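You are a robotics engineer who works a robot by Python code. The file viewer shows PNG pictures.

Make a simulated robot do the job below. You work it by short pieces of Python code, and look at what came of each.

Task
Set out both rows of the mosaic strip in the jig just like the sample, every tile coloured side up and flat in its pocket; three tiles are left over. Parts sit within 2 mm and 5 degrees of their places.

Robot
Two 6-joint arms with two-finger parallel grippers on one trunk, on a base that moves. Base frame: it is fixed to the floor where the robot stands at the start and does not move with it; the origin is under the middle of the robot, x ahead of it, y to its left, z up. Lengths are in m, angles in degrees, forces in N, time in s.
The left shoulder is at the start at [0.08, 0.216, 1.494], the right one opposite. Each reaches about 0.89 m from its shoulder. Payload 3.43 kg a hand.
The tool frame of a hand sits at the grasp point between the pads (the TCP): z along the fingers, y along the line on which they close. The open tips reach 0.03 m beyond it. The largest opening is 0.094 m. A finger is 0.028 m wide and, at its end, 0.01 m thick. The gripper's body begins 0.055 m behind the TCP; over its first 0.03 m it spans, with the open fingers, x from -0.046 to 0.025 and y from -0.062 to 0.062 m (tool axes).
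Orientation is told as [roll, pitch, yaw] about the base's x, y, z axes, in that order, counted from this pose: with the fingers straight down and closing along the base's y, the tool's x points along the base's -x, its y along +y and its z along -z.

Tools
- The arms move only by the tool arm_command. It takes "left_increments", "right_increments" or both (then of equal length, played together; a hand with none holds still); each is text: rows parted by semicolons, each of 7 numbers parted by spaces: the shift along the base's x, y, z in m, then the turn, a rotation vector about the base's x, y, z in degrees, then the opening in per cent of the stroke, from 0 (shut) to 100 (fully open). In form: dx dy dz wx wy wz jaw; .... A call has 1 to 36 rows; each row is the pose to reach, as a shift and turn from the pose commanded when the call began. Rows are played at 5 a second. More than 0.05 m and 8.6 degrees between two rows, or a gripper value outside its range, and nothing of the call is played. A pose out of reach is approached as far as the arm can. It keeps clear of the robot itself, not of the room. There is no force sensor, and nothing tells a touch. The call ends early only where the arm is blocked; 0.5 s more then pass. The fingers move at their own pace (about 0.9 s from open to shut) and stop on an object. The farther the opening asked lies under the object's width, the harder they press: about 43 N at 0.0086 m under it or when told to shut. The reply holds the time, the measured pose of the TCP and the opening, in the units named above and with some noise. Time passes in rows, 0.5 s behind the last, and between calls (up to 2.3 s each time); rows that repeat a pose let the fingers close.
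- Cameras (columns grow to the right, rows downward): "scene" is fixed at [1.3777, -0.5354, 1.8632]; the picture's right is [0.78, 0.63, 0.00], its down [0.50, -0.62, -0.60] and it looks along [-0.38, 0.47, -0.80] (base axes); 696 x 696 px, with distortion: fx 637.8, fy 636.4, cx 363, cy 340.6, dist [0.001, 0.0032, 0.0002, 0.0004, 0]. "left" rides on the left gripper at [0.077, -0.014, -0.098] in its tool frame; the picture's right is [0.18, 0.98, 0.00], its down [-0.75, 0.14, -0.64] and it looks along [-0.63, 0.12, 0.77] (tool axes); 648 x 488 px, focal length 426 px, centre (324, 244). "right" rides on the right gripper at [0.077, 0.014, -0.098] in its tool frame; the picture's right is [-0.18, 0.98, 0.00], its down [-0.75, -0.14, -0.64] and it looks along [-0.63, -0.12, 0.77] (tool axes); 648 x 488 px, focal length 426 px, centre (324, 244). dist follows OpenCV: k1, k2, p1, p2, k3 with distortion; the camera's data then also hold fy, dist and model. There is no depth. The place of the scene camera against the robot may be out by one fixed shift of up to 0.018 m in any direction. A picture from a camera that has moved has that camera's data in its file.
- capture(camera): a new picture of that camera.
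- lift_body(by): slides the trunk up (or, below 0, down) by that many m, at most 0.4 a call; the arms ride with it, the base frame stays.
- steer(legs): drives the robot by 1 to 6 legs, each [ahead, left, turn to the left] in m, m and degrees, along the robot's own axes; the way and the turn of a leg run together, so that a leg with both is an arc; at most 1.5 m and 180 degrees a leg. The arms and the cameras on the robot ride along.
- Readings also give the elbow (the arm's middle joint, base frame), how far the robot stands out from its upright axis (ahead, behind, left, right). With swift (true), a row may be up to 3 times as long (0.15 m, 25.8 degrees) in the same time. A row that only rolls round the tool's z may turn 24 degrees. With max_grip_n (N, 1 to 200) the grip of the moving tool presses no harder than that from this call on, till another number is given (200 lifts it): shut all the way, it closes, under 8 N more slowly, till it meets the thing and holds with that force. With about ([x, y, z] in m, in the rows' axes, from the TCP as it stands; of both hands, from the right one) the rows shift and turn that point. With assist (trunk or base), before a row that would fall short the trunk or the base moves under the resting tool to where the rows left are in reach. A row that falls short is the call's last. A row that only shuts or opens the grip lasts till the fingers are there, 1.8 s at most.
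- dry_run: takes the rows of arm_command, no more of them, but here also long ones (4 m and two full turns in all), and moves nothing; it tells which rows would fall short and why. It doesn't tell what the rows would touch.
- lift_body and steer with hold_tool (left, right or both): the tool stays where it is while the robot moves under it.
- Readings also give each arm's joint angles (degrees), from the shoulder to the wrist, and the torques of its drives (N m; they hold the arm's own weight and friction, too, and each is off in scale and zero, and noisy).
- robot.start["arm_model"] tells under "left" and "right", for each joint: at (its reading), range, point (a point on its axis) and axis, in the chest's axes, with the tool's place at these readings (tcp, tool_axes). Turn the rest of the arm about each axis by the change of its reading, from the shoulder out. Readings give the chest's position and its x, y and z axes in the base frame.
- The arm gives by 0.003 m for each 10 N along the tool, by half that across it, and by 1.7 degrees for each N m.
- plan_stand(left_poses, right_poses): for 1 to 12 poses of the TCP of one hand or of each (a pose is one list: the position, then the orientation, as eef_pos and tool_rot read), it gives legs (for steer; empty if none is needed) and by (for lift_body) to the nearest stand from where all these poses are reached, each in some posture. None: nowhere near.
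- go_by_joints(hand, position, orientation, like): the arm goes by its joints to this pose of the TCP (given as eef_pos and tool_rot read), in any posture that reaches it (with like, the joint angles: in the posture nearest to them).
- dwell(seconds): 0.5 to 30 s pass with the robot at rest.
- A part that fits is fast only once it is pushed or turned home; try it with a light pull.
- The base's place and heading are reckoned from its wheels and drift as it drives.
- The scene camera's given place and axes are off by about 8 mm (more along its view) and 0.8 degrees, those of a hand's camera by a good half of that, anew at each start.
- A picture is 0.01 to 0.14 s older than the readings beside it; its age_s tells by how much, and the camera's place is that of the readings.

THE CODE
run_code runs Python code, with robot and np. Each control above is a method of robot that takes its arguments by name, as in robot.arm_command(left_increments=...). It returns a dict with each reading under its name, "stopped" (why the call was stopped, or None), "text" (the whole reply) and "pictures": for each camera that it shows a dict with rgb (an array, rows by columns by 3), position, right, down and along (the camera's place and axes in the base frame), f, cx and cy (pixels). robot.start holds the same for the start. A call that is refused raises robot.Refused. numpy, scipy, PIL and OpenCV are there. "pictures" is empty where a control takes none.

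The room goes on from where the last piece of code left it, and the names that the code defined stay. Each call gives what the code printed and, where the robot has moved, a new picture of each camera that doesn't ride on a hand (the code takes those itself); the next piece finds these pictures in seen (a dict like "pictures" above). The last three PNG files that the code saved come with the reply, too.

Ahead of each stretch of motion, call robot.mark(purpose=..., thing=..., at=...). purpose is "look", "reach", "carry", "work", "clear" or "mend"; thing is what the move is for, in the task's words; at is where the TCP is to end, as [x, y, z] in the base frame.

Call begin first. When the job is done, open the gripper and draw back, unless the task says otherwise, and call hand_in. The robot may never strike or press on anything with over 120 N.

Request:
begin()

```text
The code runs in /workdir/runs/start0.
clock: 0.0
left_eef_pos: [0.4828, 0.4159, 1.058]
left_tool_rot: [0.0, 0.0, 0.0]
left_opening: 0.0943
left_joint angles: [26.5, 18.0, 0.0, 97.2, 0.0, -115.2, -26.4]
left_joint torques: [-0.08, 10.42, 0.37, 4.68, -0.03, 0.08, -0.08]
left_elbow: [0.2155, 0.2809, 1.1624]
right_eef_pos: [0.5335, -0.0207, 1.0803]
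right_tool_rot: [0.1, -0.1, 0.0]
right_opening: 0.094
right_joint angles: [-23.3, 25.8, 0.0, 89.5, 0.0, -115.2, 23.3]
right_joint torques: [0.54, 18.1, -0.92, 7.19, -0.01, 0.04, -0.1]
right_elbow: [0.253, -0.1377, 1.1823]
trunk travel left (down, up): [-0.826, 0.014]
robot x, y, heading: [-0.0003, 0.0039, -0.1]
stands out: [0.585, 0.332, 0.478, 0.307]
chest position: [0.0005, -0.0, 1.4931]
chest axes: [[1.0, 0.0, -0.0002], [0.0, 1.0, -0.0001], [0.0002, 0.0001, 1.0]]
at 0 s; pictures: scene
```

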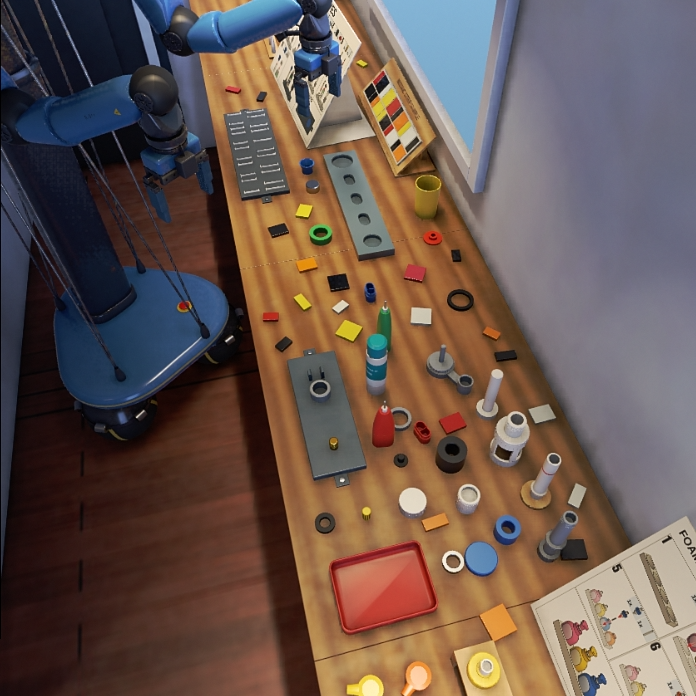

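```python
from PIL import Image
import cv2, json
print(robot.start.keys())
print(robot.start['arm_model'])
print({k:(v if k!='rgb' else v.shape) for k,v in robot.start['pictures']['scene'].items()})
sc=robot.start['pictures']['scene']
Image.fromarray(sc['rgb'][50:400,190:540]).resize((1400,1400),Image.LANCZOS).save('s0.png')
L0=robot.capture(camera='left'); R0=robot.capture(camera='right')
print(L0['text']); 
l0=L0['pictures']['left']; r0=R0['pictures']['right']
print({k:(v if k!='rgb' else v.shape) for k,v in l0.items()})
Image.fromarray(l0['rgb']).resize((1296,976),Image.LANCZOS).save('l0.png')
Image.fromarray(r0['rgb']).resize((1296,976),Image.LANCZOS).save('r0.png')
```

```text
dict_keys(['stopped', 'text', 'clock', 'left_eef_pos', 'left_tool_rot', 'left_opening', 'left_joint angles', 'left_joint torques', 'left_elbow', 'right_eef_pos', 'right_tool_rot', 'right_opening', 'right_joint angles', 'right_joint torques', 'right_elbow', 'trunk travel left (down, up)', 'robot x, y, heading', 'stands out', 'chest position', 'chest axes', 'pictures', 'arm_model'])
{'left': {'at': [26.45, 18.03, 0.0, 97.17, 0.0, -115.17, -26.45], 'range': [[-107.0, 107.0], [-66.0, 124.0], [0.0, 0.0], [2.0, 147.0], [-164.0, 164.0], [-115.0, 115.0], [-172.0, 172.0]], 'point': [[0.0796, 0.2155, 0.1021], [0.0796, 0.2155, 0.0002], [0.1098, 0.2305, -0.1031], [0.2117, 0.2812, -0.3329], [0.3081, 0.3292, -0.3231], [0.483, 0.4162, -0.2311], [0.4831, 0.4162, -0.3011]], 'axis': [[-0.0002, -0.0001, 1.0], [0.4454, -0.8953, 0.0], [0.0, 0.0, 0.0], [0.4454, -0.8953, 0.0], [-0.81, -0.403, -0.426], [0.4454, -0.8953, 0.0], [-0.0007, -0.0004, 1.0]], 'slides': [False, False, False, False, False, False, False], 'tcp': [0.4832, 0.4163, -0.4361], 'tool_axes': [[-1.0, -0.0001, -0.0007], [-0.0001, 1.0, 0.0004], [0.0007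, 0.0004, -1.0]]}, 'right': {'at': [-23.32, 25.77, 0.0, 89.52, 0.0, -115.16, 23.32], 'range': [[-107.0, 107.0], [-66.0, 124.0], [0.0, 0.0], [2.0, 147.0], [-164.0, 164.0], [-115.0, 115.0], [-172.0, 172.0]], 'point': [[0.0796, -0.2158, 0.1021], [0.0796, -0.2158, 0.0002], [0.1231, -0.197, -0.0977], [0.255, -0.1402, -0.3101], [0.3539, -0.0975, -0.3001], [0.5332, -0.0203, -0.2078], [0.5333, -0.0202, -0.2778]], 'axis': [[0.0002, 0.0001, -1.0], [0.3958, -0.9183, 0.0], [0.0, 0.0, 0.0], [0.3958, -0.9183, 0.0], [0.8302, 0.3579, 0.4274], [0.3958, -0.9183, 0.0001], [0.0023, 0.0009, -1.0]], 'slides': [False, False, False, False, False, False, False], 'tcp': [0.5337, -0.0201, -0.4128], 'tool_axes': [[-1.0, 0.0, -0.0023], [0.0, 1.0, 0.0009], [0.0023, 0.0009, -1.0]]}}
{'position': array([ 1.3777, -0.5354,  1.8632]), 'right': array([0.7782, 0.628 , 0.    ]), 'down': array([ 0.5015, -0.6215, -0.6019]), 'along': array([-0.378 ,  0.4684, -0.7986]), 'f': 637.8, 'cx': 363.0, 'cy': 340.6, 'fy': 636.4, 'dist': array([0.001 , 0.0032, 0.0002, 0.0004, 0.    ]), 'model': 'radial', 'age_s': 0.062, 'rgb': (696, 696, 3)}
taken
{'position': array([0.4058, 0.4028, 1.1555]), 'right': array([-0.1843,  0.9829,  0.0011]), 'down': array([0.7541, 0.1407, 0.6415]), 'along': array([ 0.6303,  0.119 , -0.7671]), 'f': 425.9, 'cx': 324.0, 'cy': 244.0, 'age_s': 0.034, 'rgb': (488, 648, 3)}
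at 0 s; pictures: s0.png, l0.png, r0.png
```

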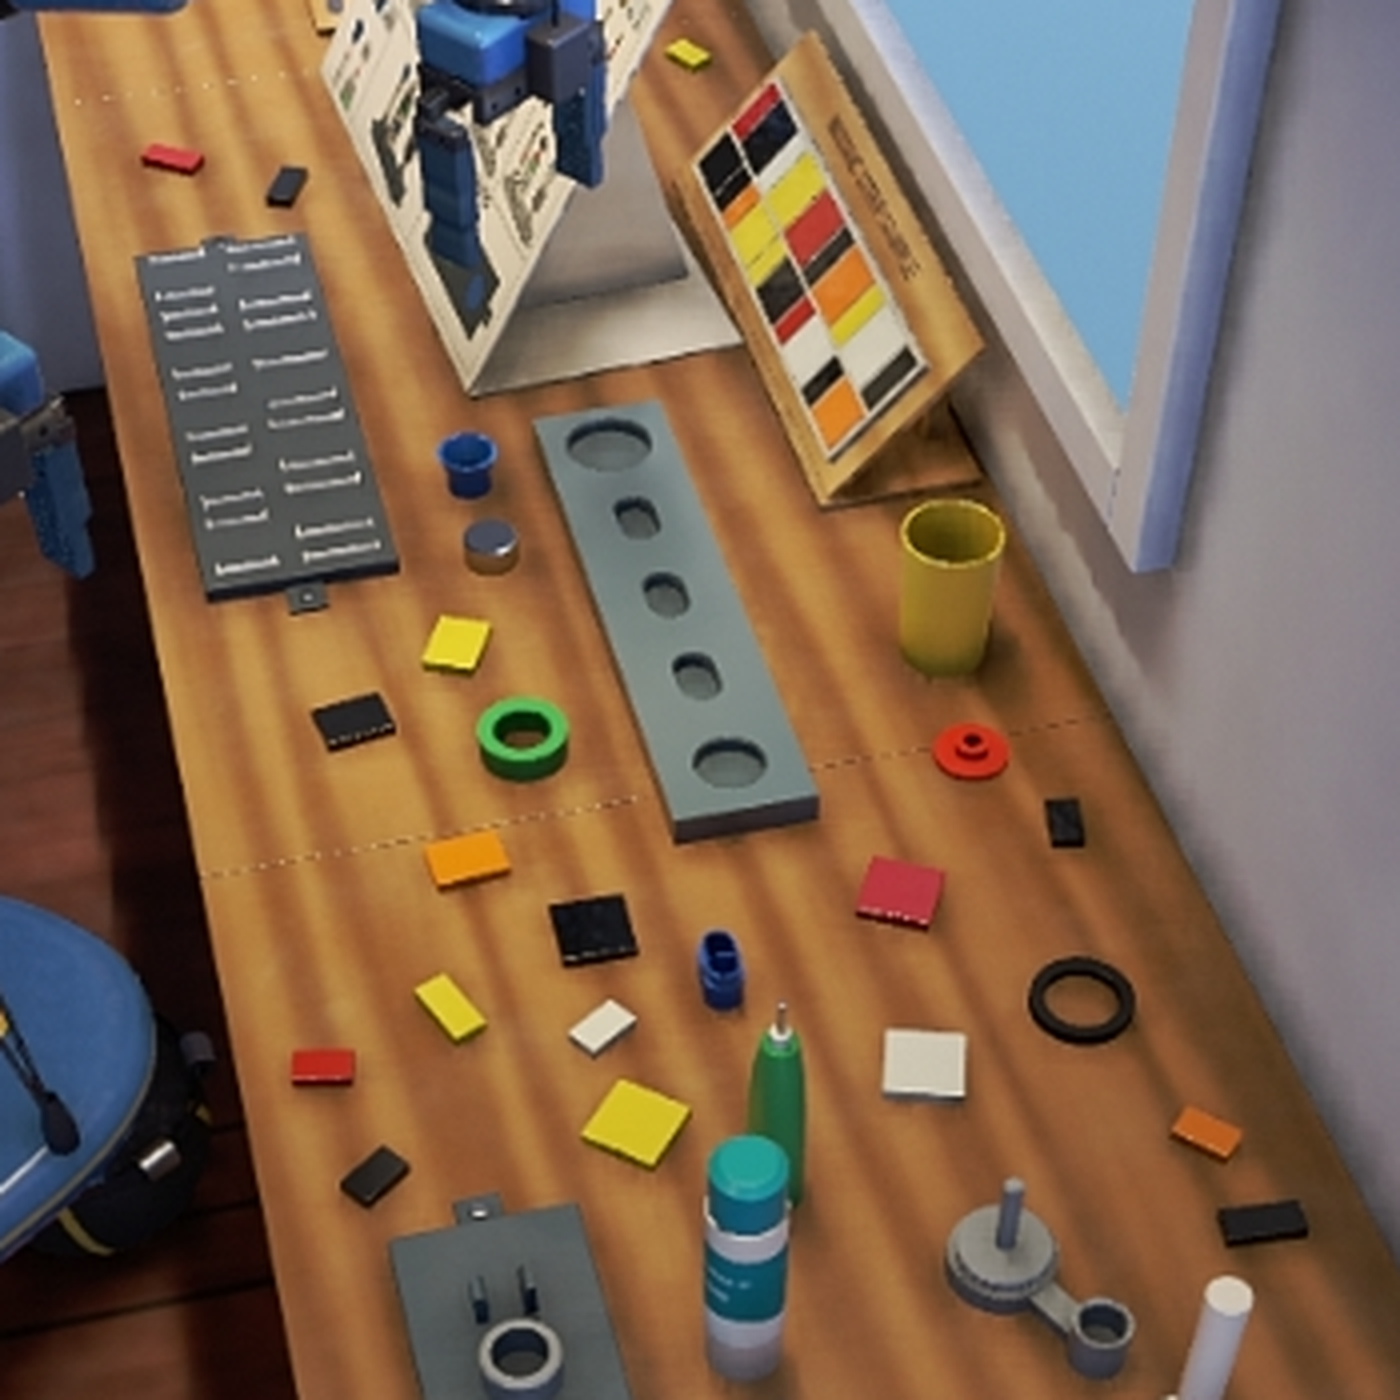

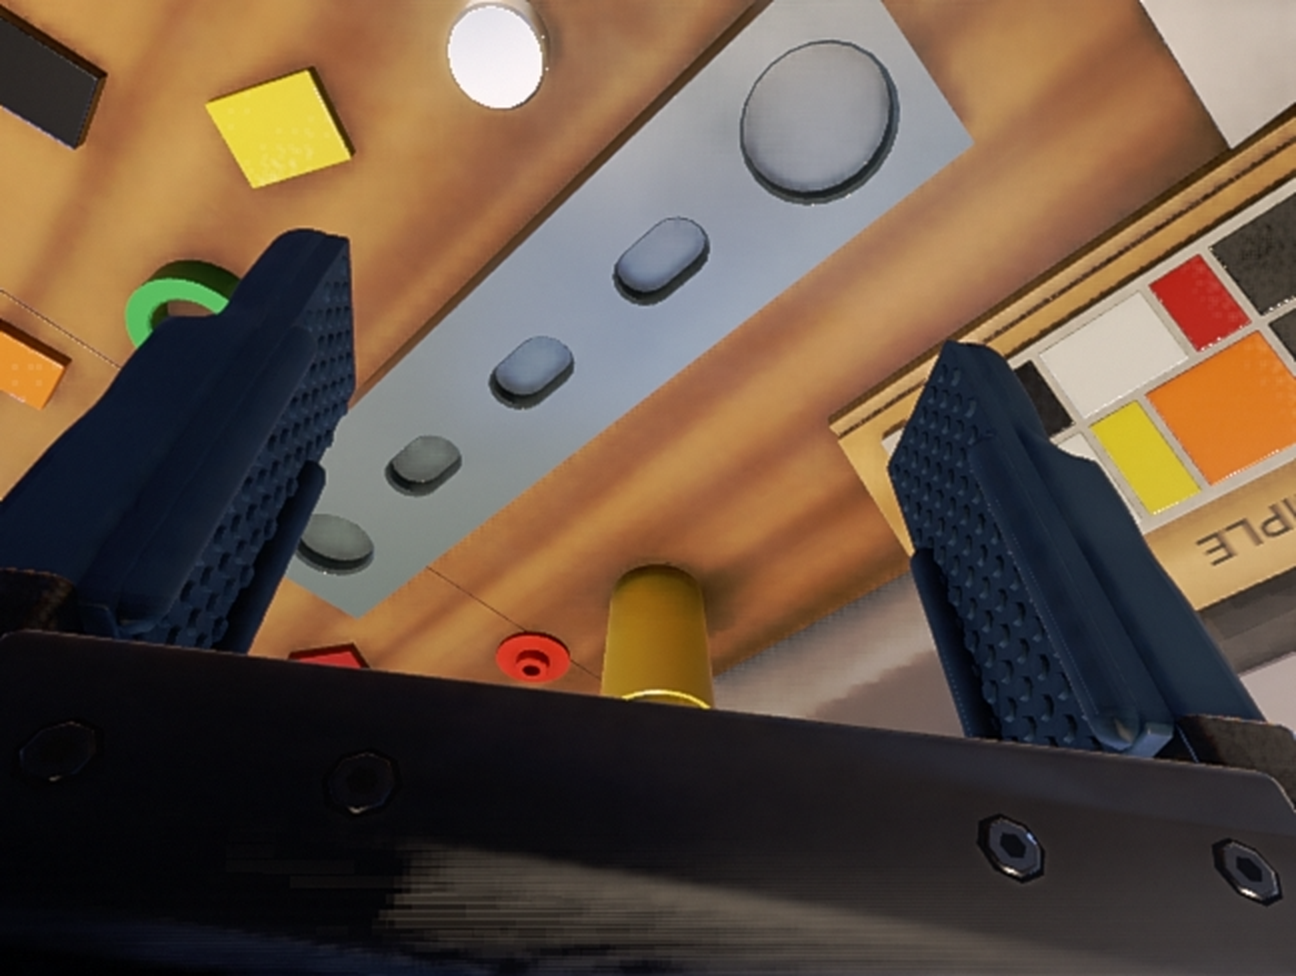

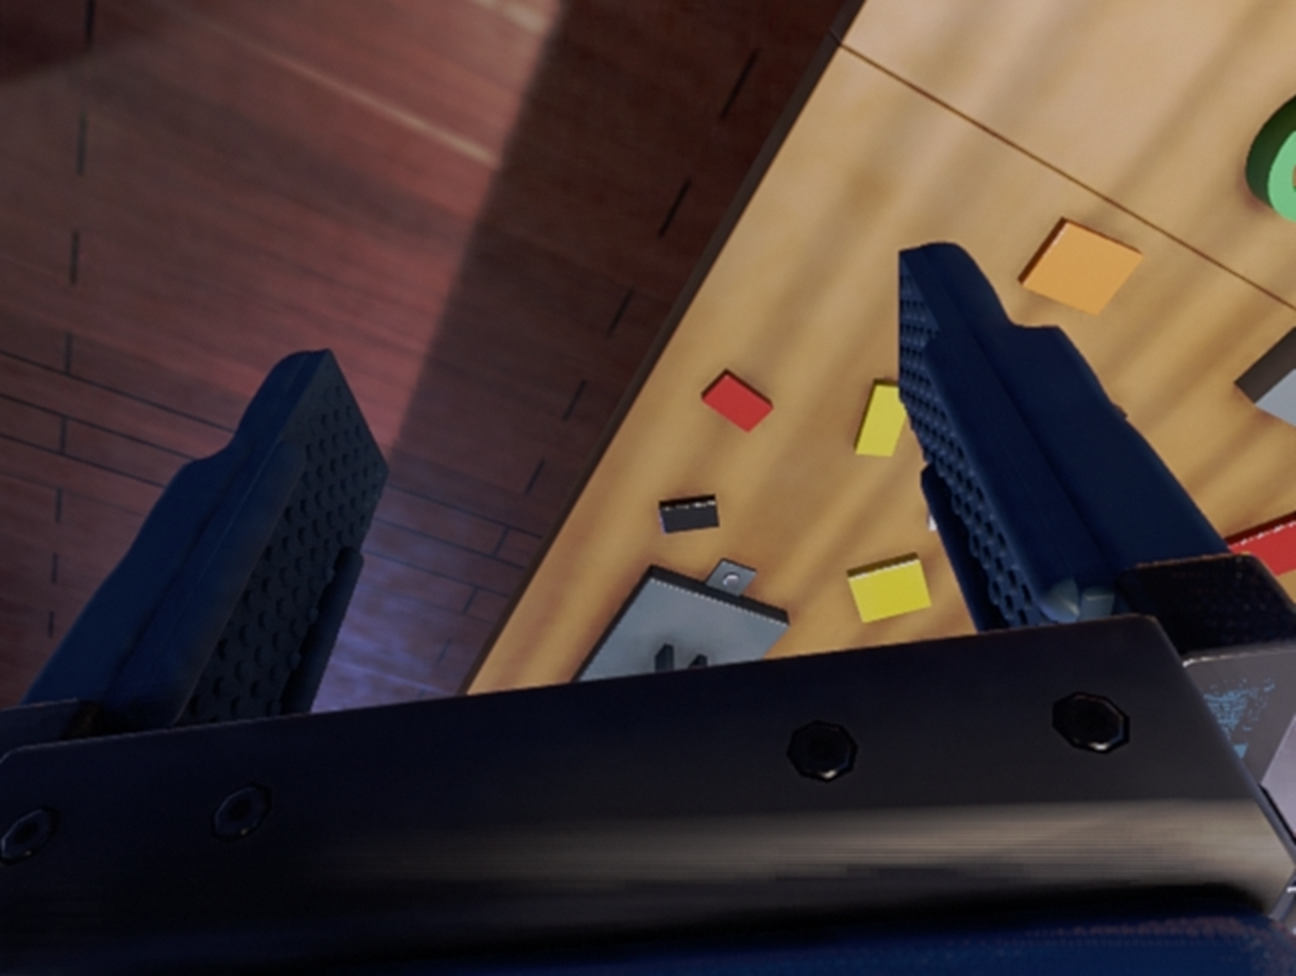

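```python
def ray(c,u,v):
    fy=c.get('fy',c['f'])
    x=(u-c['cx'])/c['f']; y=(v-c['cy'])/fy
    if 'dist' in c:
        K=np.array([[c['f'],0,c['cx']],[0,fy,c['cy']],[0,0,1]])
        x,y=cv2.undistortPoints(np.array([[[u,v]]],float),K,np.array(c['dist']))[0,0]
    d=np.array(c['along'])+x*np.array(c['right'])+y*np.array(c['down'])
    return np.array(c['position']),d/np.linalg.norm(d)
def onz(c,u,v,z):
    p,d=ray(c,u,v); return p+d*(z-p[2])/d[2]
def proj(c,P):
    P=np.asarray(P,float); q=P-np.array(c['position'])
    X=q@np.array(c['right']);Y=q@np.array(c['down']);Z=q@np.array(c['along'])
    x=X/Z;y=Y/Z
    if 'dist' in c:
        k1,k2,p1,p2,k3=c['dist']; r2=x*x+y*y; g=1+k1*r2+k2*r2*r2+k3*r2**3
        x,y=x*g+2*p1*x*y+p2*(r2+2*x*x), y*g+p1*(r2+2*y*y)+2*p2*x*y
    return np.stack([c['cx']+c['f']*x,c['cy']+c.get('fy',c['f'])*y],-1)
def tri(obs):
    A=np.zeros((3,3));b=np.zeros(3);R=[]
    for c,u,v in obs:
        p,d=ray(c,u,v);M=np.eye(3)-np.outer(d,d);A+=M;b+=M@p;R.append((p,M))
    P=np.linalg.solve(A,b)
    return P,[np.linalg.norm(M@(P-p)) for p,M in R]
def S(u,v): return (sc,190+u/4-.5+.125,50+v/4-.5+.125)
def H(c,u,v): return (c,u/2-.25,v/2-.25)
print(tri([S(457,641),H(l0,279,128)]))
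print(tri([S(468,856),H(r0,1083,268)]))
print(tri([S(323,1064),H(r0,738,403)]))
print(tri([S(636,1120),H(r0,890,593)]))
print(tri([S(374,1174),H(r0,689,517)]))
print(tri([S(971,741),H(l0,532,669)]))
print(tri([S(662,401),H(l0,972,143)]))
print(tri([S(818,794),H(l0,359,617)]))
print('edge',onz(r0,432,0,0.8),onz(r0,235,345,0.8))
```

```text
(array([0.52935828, 0.28813437, 0.82891678]), [np.float64(0.0009144930183988535), np.float64(0.0009144930183988595)])
(array([0.65570432, 0.15529849, 0.82962039]), [np.float64(0.0036579660712266013), np.float64(0.0036579660712266603)])
(array([ 0.69728004, -0.00330481,  0.83142154]), [np.float64(0.0024764322392141673), np.float64(0.002476432239214259)])
(array([0.84886227, 0.06975557, 0.83183984]), [np.float64(0.0028576749761875914), np.float64(0.00285767497618755)])
(array([ 0.76715105, -0.03864659,  0.83116132]), [np.float64(0.0022015806250584324), np.float64(0.0022015806250584797)])
(array([0.82207543, 0.40958129, 0.83258003]), [np.float64(0.0007327698315009433), np.float64(0.0007327698315010662)])
(array([0.48482312, 0.53798184, 0.83712867]), [np.float64(0.000254931628663822), np.float64(0.0002549316286638743)])
(array([0.78414186, 0.31185943, 0.84091321]), [np.float64(3.7198247669048436e-05), np.float64(3.719824766912347e-05)])
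edge [0.5384282  0.06512248 0.8       ] [ 0.93124488 -0.22451566  0.8       ]
at 0 s; pictures: none, as the robot has not moved
```

```python
def topview(c,x0,x1,y0,y1,z,res,ang=0,org=(0,0),interp=cv2.INTER_CUBIC):
    # axes: a (along ang) , b (left of it). image: up=+a, left=+b
    A=np.arange(x1,x0,-res);B=np.arange(y1,y0,-res)
    AA,BB=np.meshgrid(A,B,indexing='ij')
    ca,sa=np.cos(np.radians(ang)),np.sin(np.radians(ang))
    P=np.stack([org[0]+ca*AA-sa*BB,org[1]+sa*AA+ca*BB,np.full_like(AA,z)],-1)
    uv=proj(c,P).astype(np.float32)
    return cv2.remap(c['rgb'],uv[...,0],uv[...,1],interp)
e1=onz(sc,207,90,0.825);e2=onz(sc,319,690,0.825);print(e1,e2,np.degrees(np.arctan2(*(e1-e2)[1::-1])))
ANG=53.5
def grid(im,x0,x1,y0,y1,res,step=0.1):
    im=im.copy()
    for a in np.arange(np.ceil(x0/step)*step,x1,step):
        r=int((x1-a)/res); cv2.line(im,(0,r),(15,r),(255,255,255),1); cv2.putText(im,'%.2f'%a,(16,r+4),0,0.45,(255,255,255),1)
    for b in np.arange(np.ceil(y0/step)*step,y1,step):
        r=int((y1-b)/res); cv2.line(im,(r,0),(r,15),(255,255,255),1); cv2.putText(im,'%.2f'%b,(r-15,28),0,0.45,(255,255,255),1)
    return im
im=topview(sc,0.3,1.05,-0.5,0.9,0.83,0.0008,ANG)
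Image.fromarray(grid(im,0.3,1.05,-0.5,0.9,0.0008)).save('t1.png')
im=topview(sc,0.3,1.05,-1.4,-0.2,0.83,0.0008,ANG)
Image.fromarray(grid(im,0.3,1.05,-1.4,-0.2,0.0008)).save('t2.png')
Image.fromarray(sc['rgb'][340:696,270:696]).resize((426*3,356*3),Image.LANCZOS).save('s1.png')
```

```text
[-0.0382838   0.49899124  0.825     ] [ 1.23362326 -0.4580357   0.825     ] 143.0409297597838
at 0 s; pictures: t1.png, t2.png, s1.png
```

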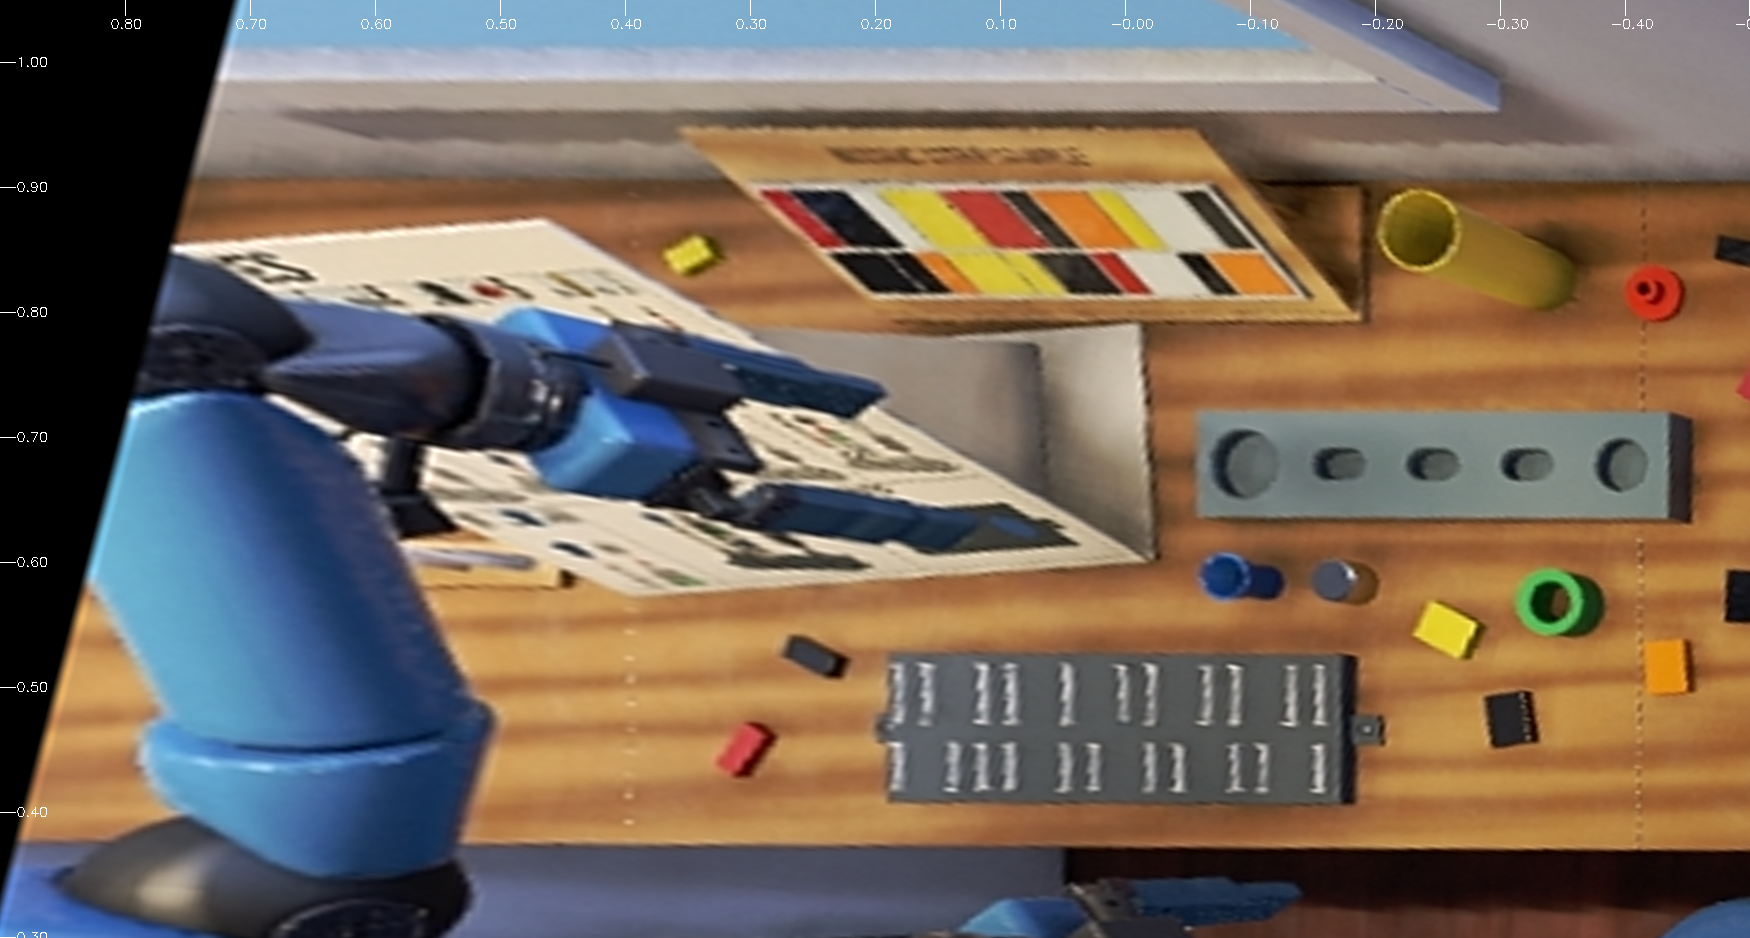

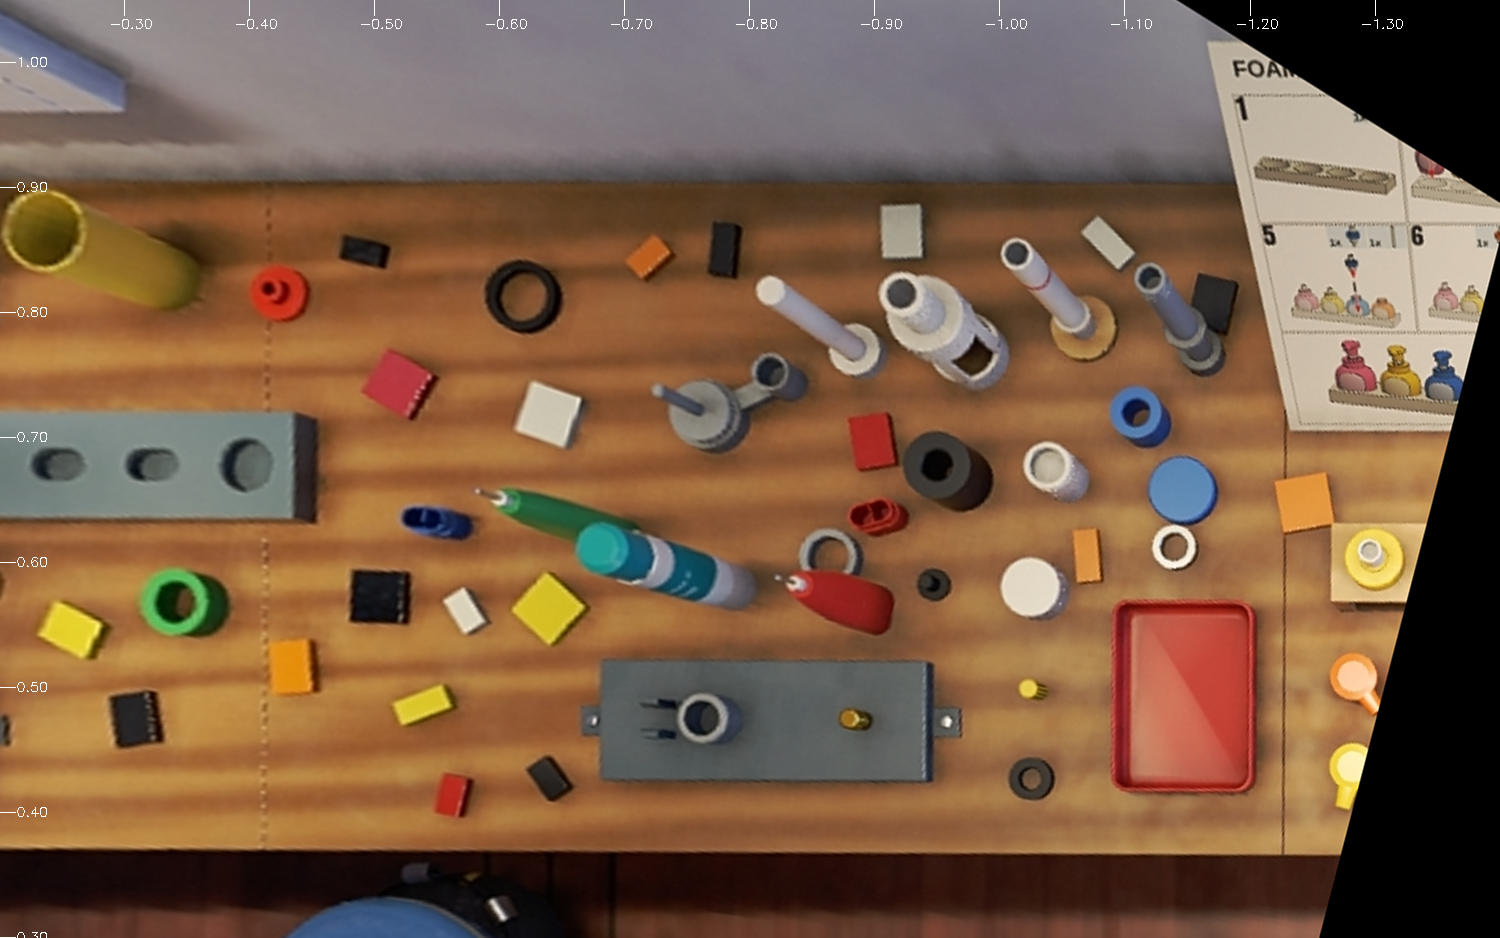

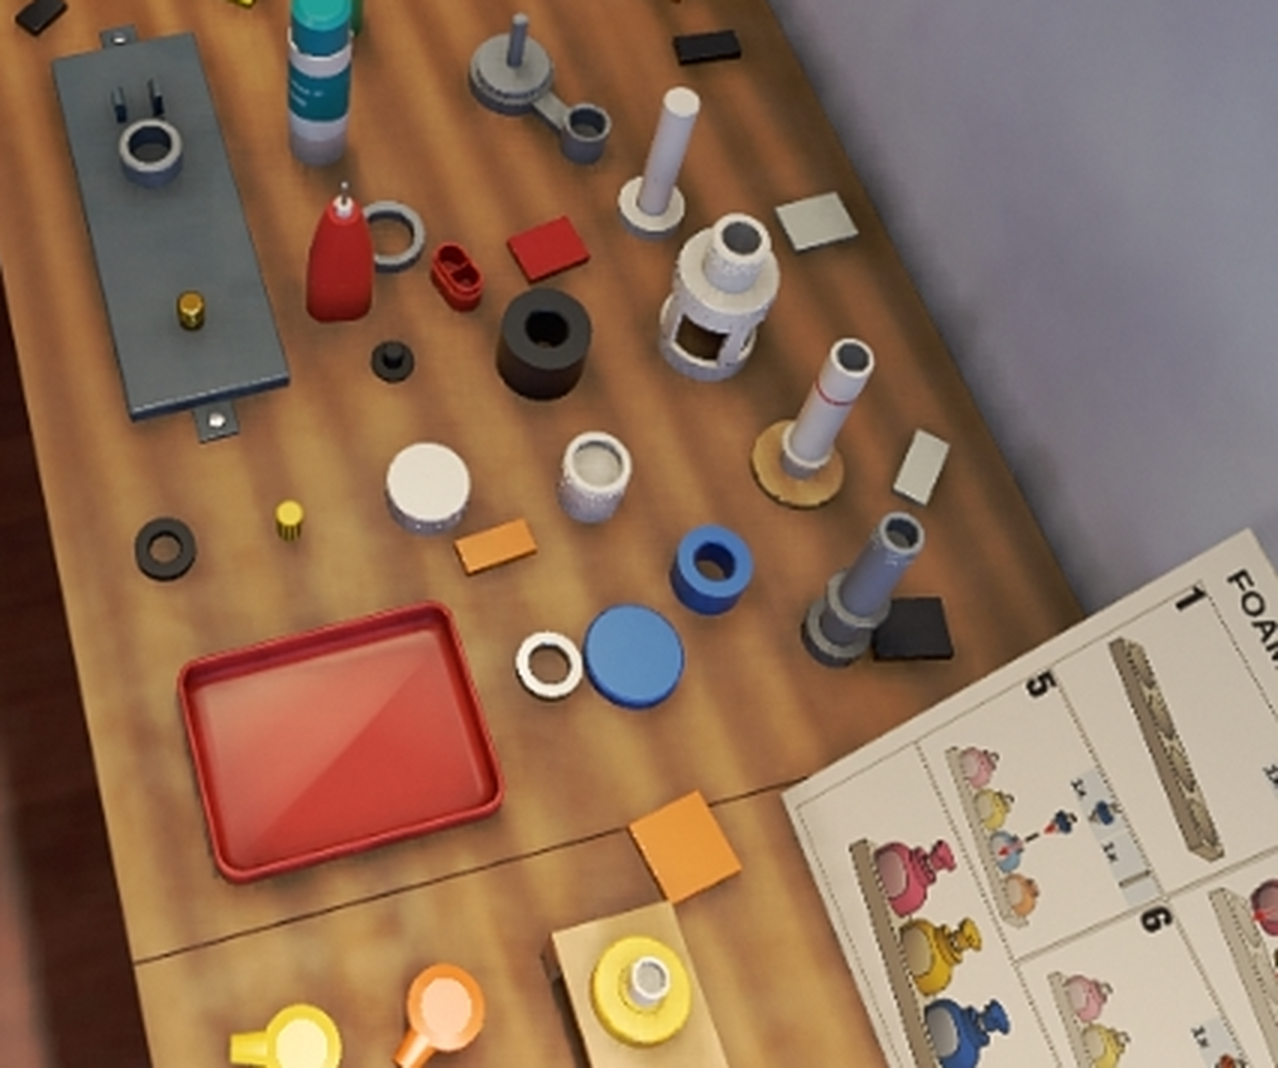

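```python
ANG=53.1
def toAB(P,ang=None):
    ang=ANG if ang is None else ang
    ca,sa=np.cos(np.radians(ang)),np.sin(np.radians(ang));P=np.asarray(P,float)
    Q=P.copy();Q[...,0]=ca*P[...,0]+sa*P[...,1];Q[...,1]=-sa*P[...,0]+ca*P[...,1];return Q
def toXY(P,ang=None): return toAB(P,-(ANG if ang is None else ang))
for uv in [(25,340),(0,560),(210,148),(100,160),(120,100)]:
    print(uv,toAB(onz(sc,*uv,0.0)))
im=sc['rgb'][0:480,0:300].astype(float)/255
Image.fromarray((im**0.6*255).astype(np.uint8)).resize((900,1440),Image.LANCZOS).save('s2.png')
Image.fromarray(sc['rgb'][50:185,345:455]).resize((110*9,135*9),Image.BICUBIC).save('s3.png')
Image.fromarray(sc['rgb'][100:210,215:300]).resize((85*11,110*11),Image.BICUBIC).save('s4.png')
def pose(a,b,z,yaw,roll=0,pitch=0): return [*map(float,toXY([a,b,z])),roll,pitch,yaw]
print(robot.plan_stand(right_poses=[pose(0.865,-0.92,0.86,ANG)])['text'])
print(robot.plan_stand(left_poses=[pose(0.845,0.35,0.86,ANG)])['text'])
print(robot.plan_stand(left_poses=[pose(0.47,0.18,0.87,ANG),pose(0.47,-0.15,0.87,ANG)],right_poses=[pose(0.47,0.18,0.87,ANG),pose(0.47,-0.15,0.87,ANG)])['text'])
```

```text
(25, 340) [-0.4555041  0.2445258  0.       ]
(0, 560) [-0.47405353 -0.57781133  0.        ]
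(210, 148) [0.32128075 1.22685423 0.        ]
(100, 160) [-0.18457139  1.26111756  0.        ]
(120, 100) [-0.08305854  1.74078636  0.        ]
legs: [[0.6, -0.15, 0.0], [0.0, 0.0, 60.0]]
by: -0.2
legs: [[0.0, 0.225, 0.0]]
by: -0.2
legs: None
by: None
at 0 s; pictures: scene, s2.png, s3.png, s4.png
```

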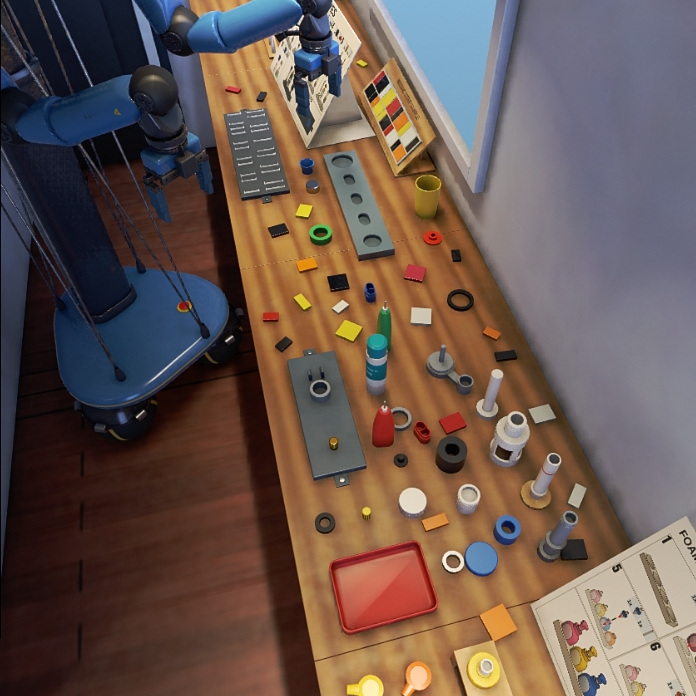

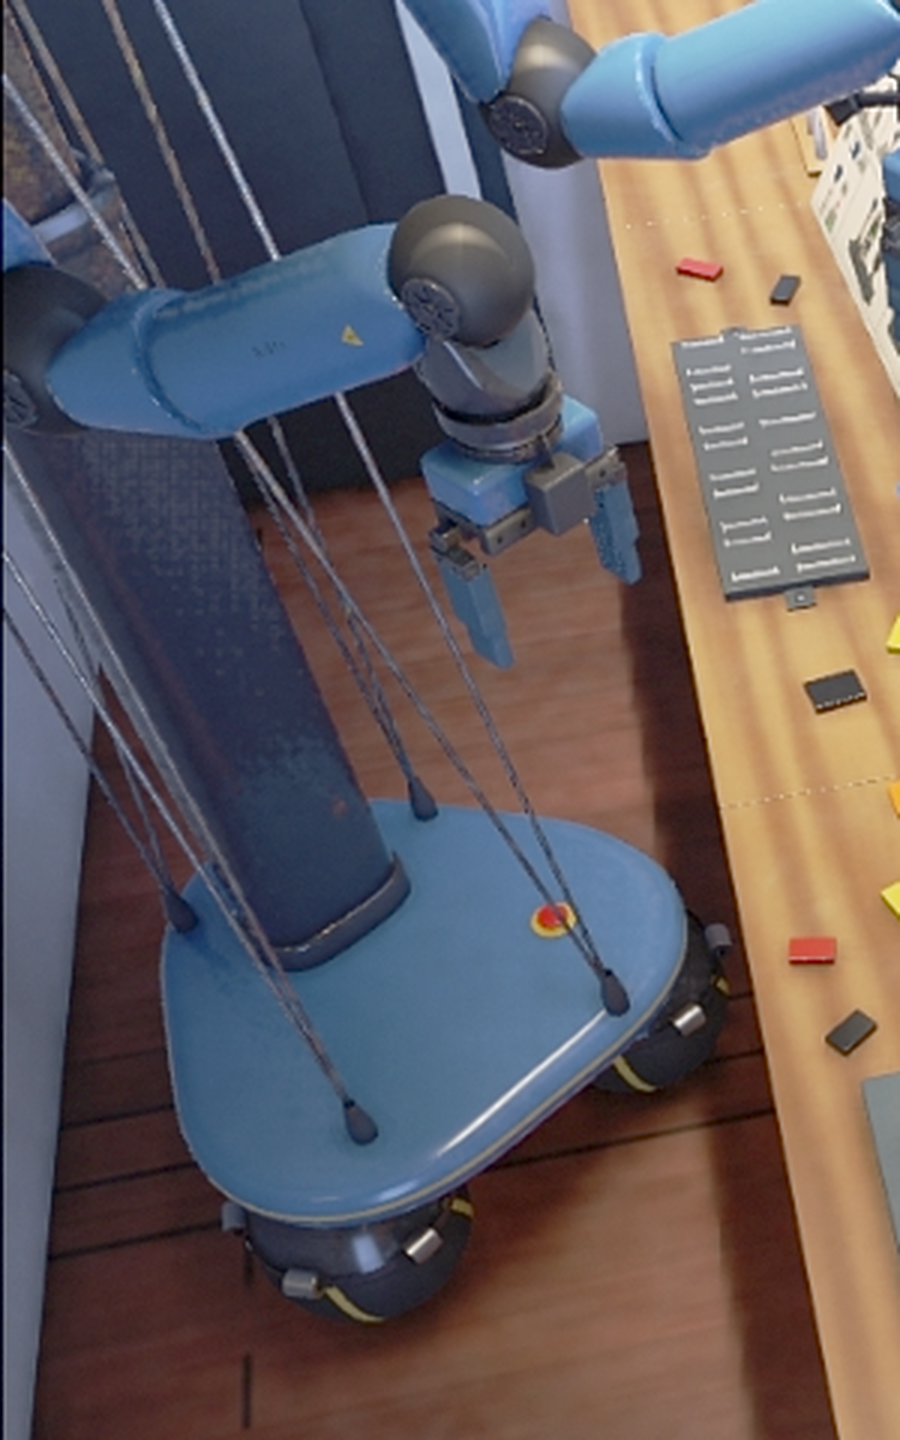

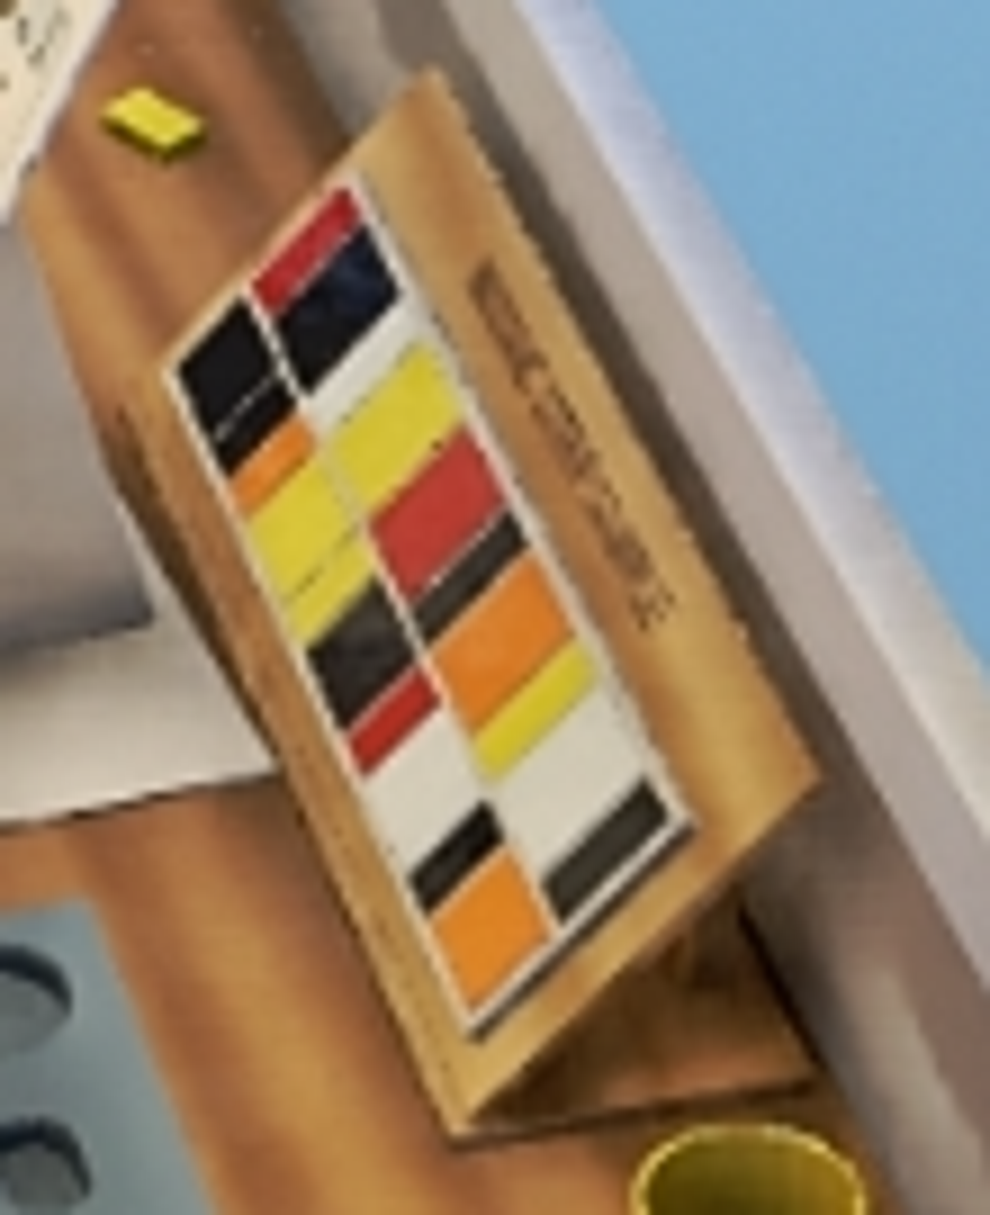

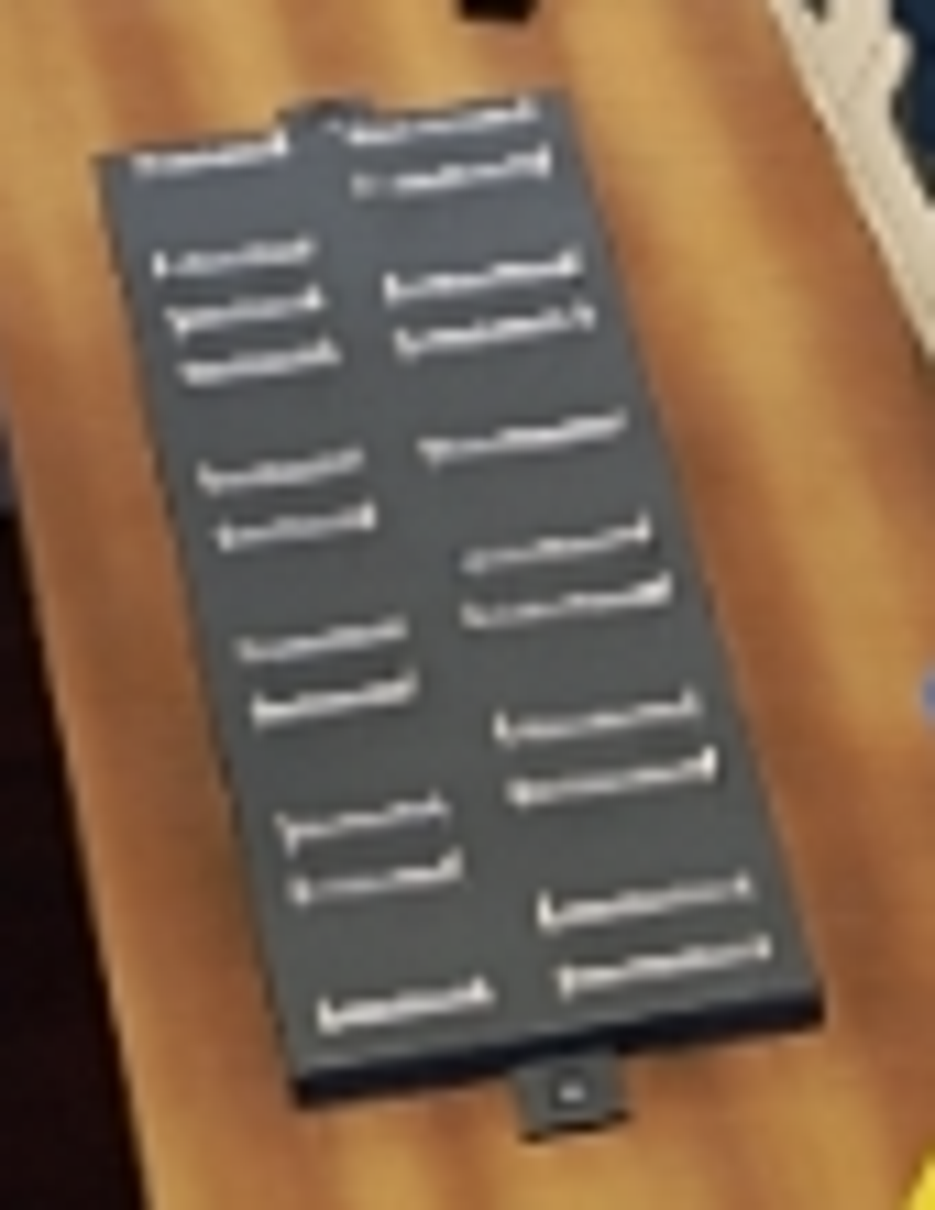

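```python
np.set_printoptions(precision=4,suppress=True,linewidth=160)
def S2(u,v): return (u/3-1/3,v/3-1/3)
for z in [0.2,0.25,0.3,0.35]:
    print(z,[onz(sc,*S2(*p),z)[:2] for p in [(615,1008),(362,1135),(183,925),(426,812),(552,918)]])
im=topview(sc,-0.5,0.5,-0.5,0.5,0.25,0.001,0)
Image.fromarray(grid((255*(im/255)**0.6).astype(np.uint8),-0.5,0.5,-0.5,0.5,0.001)).save('t1.png')
im=topview(r0,-0.2,1.0,-2.0,0.2,0.0,0.002,ANG)
Image.fromarray(grid((255*(im/255)**0.6).astype(np.uint8),-0.2,1.0,-2.0,0.2,0.002,0.2)).save('t2.png')
Image.fromarray(sc['rgb'][0:160,250:410]).resize((160*7,160*7),Image.BICUBIC).save('s3.png')
```

```text
0.2 [array([0.1729, 0.1293]), array([ 0.092 , -0.1507]), array([-0.2962, -0.0967]), array([-0.2205,  0.1894]), array([0.0211, 0.1727])]
0.25 [array([0.2091, 0.1093]), array([ 0.1306, -0.1623]), array([-0.2459, -0.1099]), array([-0.1725,  0.1676]), array([0.0619, 0.1514])]
0.3 [array([0.2453, 0.0893]), array([ 0.1693, -0.1738]), array([-0.1955, -0.1231]), array([-0.1245,  0.1458]), array([0.1027, 0.1301])]
0.35 [array([0.2815, 0.0693]), array([ 0.2079, -0.1854]), array([-0.1452, -0.1362]), array([-0.0764,  0.124 ]), array([0.1435, 0.1088])]
at 0 s; pictures: t1.png, t2.png, s3.png
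```

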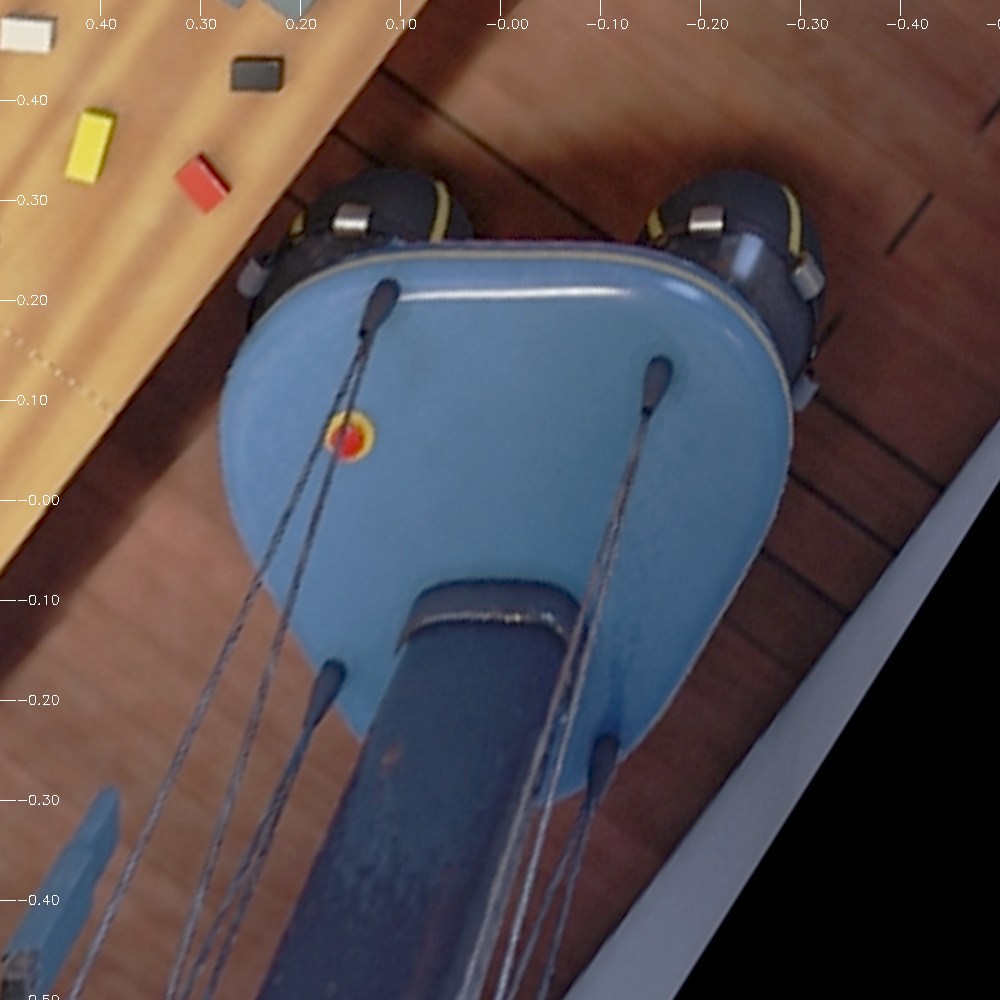

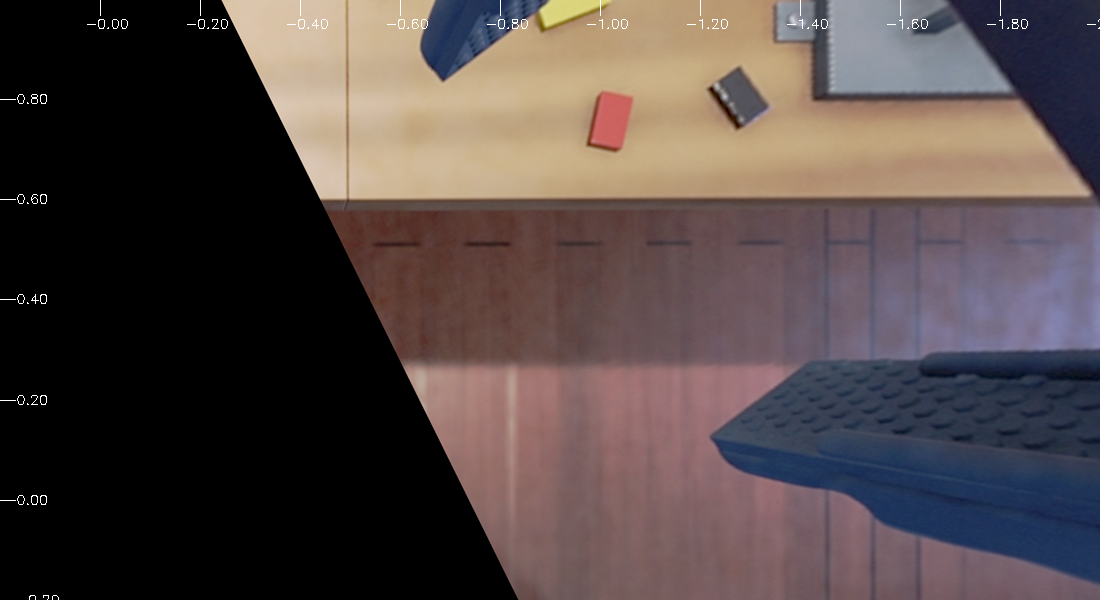

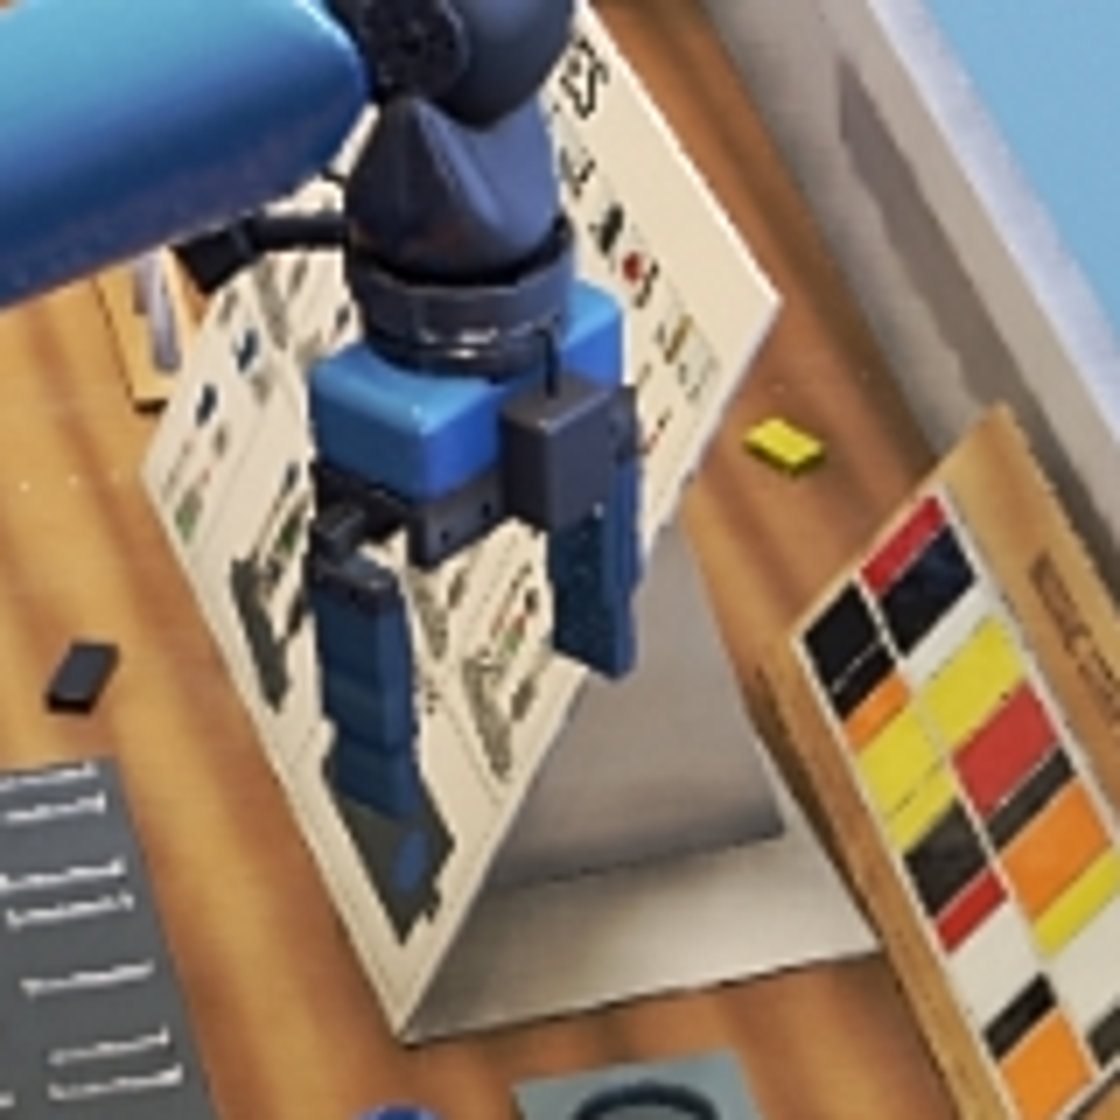

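```python
from scipy.spatial.transform import Rotation as Rot
print(L0.keys())
cs=[robot.capture(camera='left') for i in range(8)]
for c in cs:
    p=c['pictures']['left']; print(p['position'],p['along'],p['right'],c.get('left_eef_pos'),c.get('clock'))
st=np.array([c['pictures']['left']['rgb'] for c in cs]).astype(float)
print(st.std(0).mean())
Image.fromarray(st.mean(0).astype(np.uint8)).resize((1296,976),Image.LANCZOS).save('l0.png')
ss=[robot.capture(camera='scene')['pictures']['scene'] for i in range(10)]
scm=dict(ss[0]); scm['rgb']=np.mean([s['rgb'] for s in ss],0).astype(np.uint8)
print(np.array([s['rgb'] for s in ss]).astype(float).std(0).mean())
```

```text
dict_keys(['stopped', 'text', 'taken', 'pictures'])
[0.4058 0.4028 1.1555] [ 0.6303  0.119  -0.7671] [-0.1843  0.9829  0.0011] None None
[0.4058 0.4028 1.1555] [ 0.6303  0.119  -0.7671] [-0.1843  0.9829  0.0011] None None
[0.4058 0.4028 1.1555] [ 0.6303  0.119  -0.7671] [-0.1843  0.9829  0.0011] None None
[0.4058 0.4028 1.1555] [ 0.6303  0.119  -0.7671] [-0.1843  0.9829  0.0011] None None
[0.4058 0.4028 1.1555] [ 0.6303  0.119  -0.7671] [-0.1843  0.9829  0.0011] None None
[0.4058 0.4028 1.1555] [ 0.6303  0.119  -0.7671] [-0.1843  0.9829  0.0011] None None
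[0.4058 0.4028 1.1555] [ 0.6303  0.119  -0.7671] [-0.1843  0.9829  0.0011] None None
[0.4058 0.4028 1.1555] [ 0.6303  0.119  -0.7671] [-0.1843  0.9829  0.0011] None None
2.6692312431203655
0.7047652279775256
at 0 s; pictures: l0.png
```

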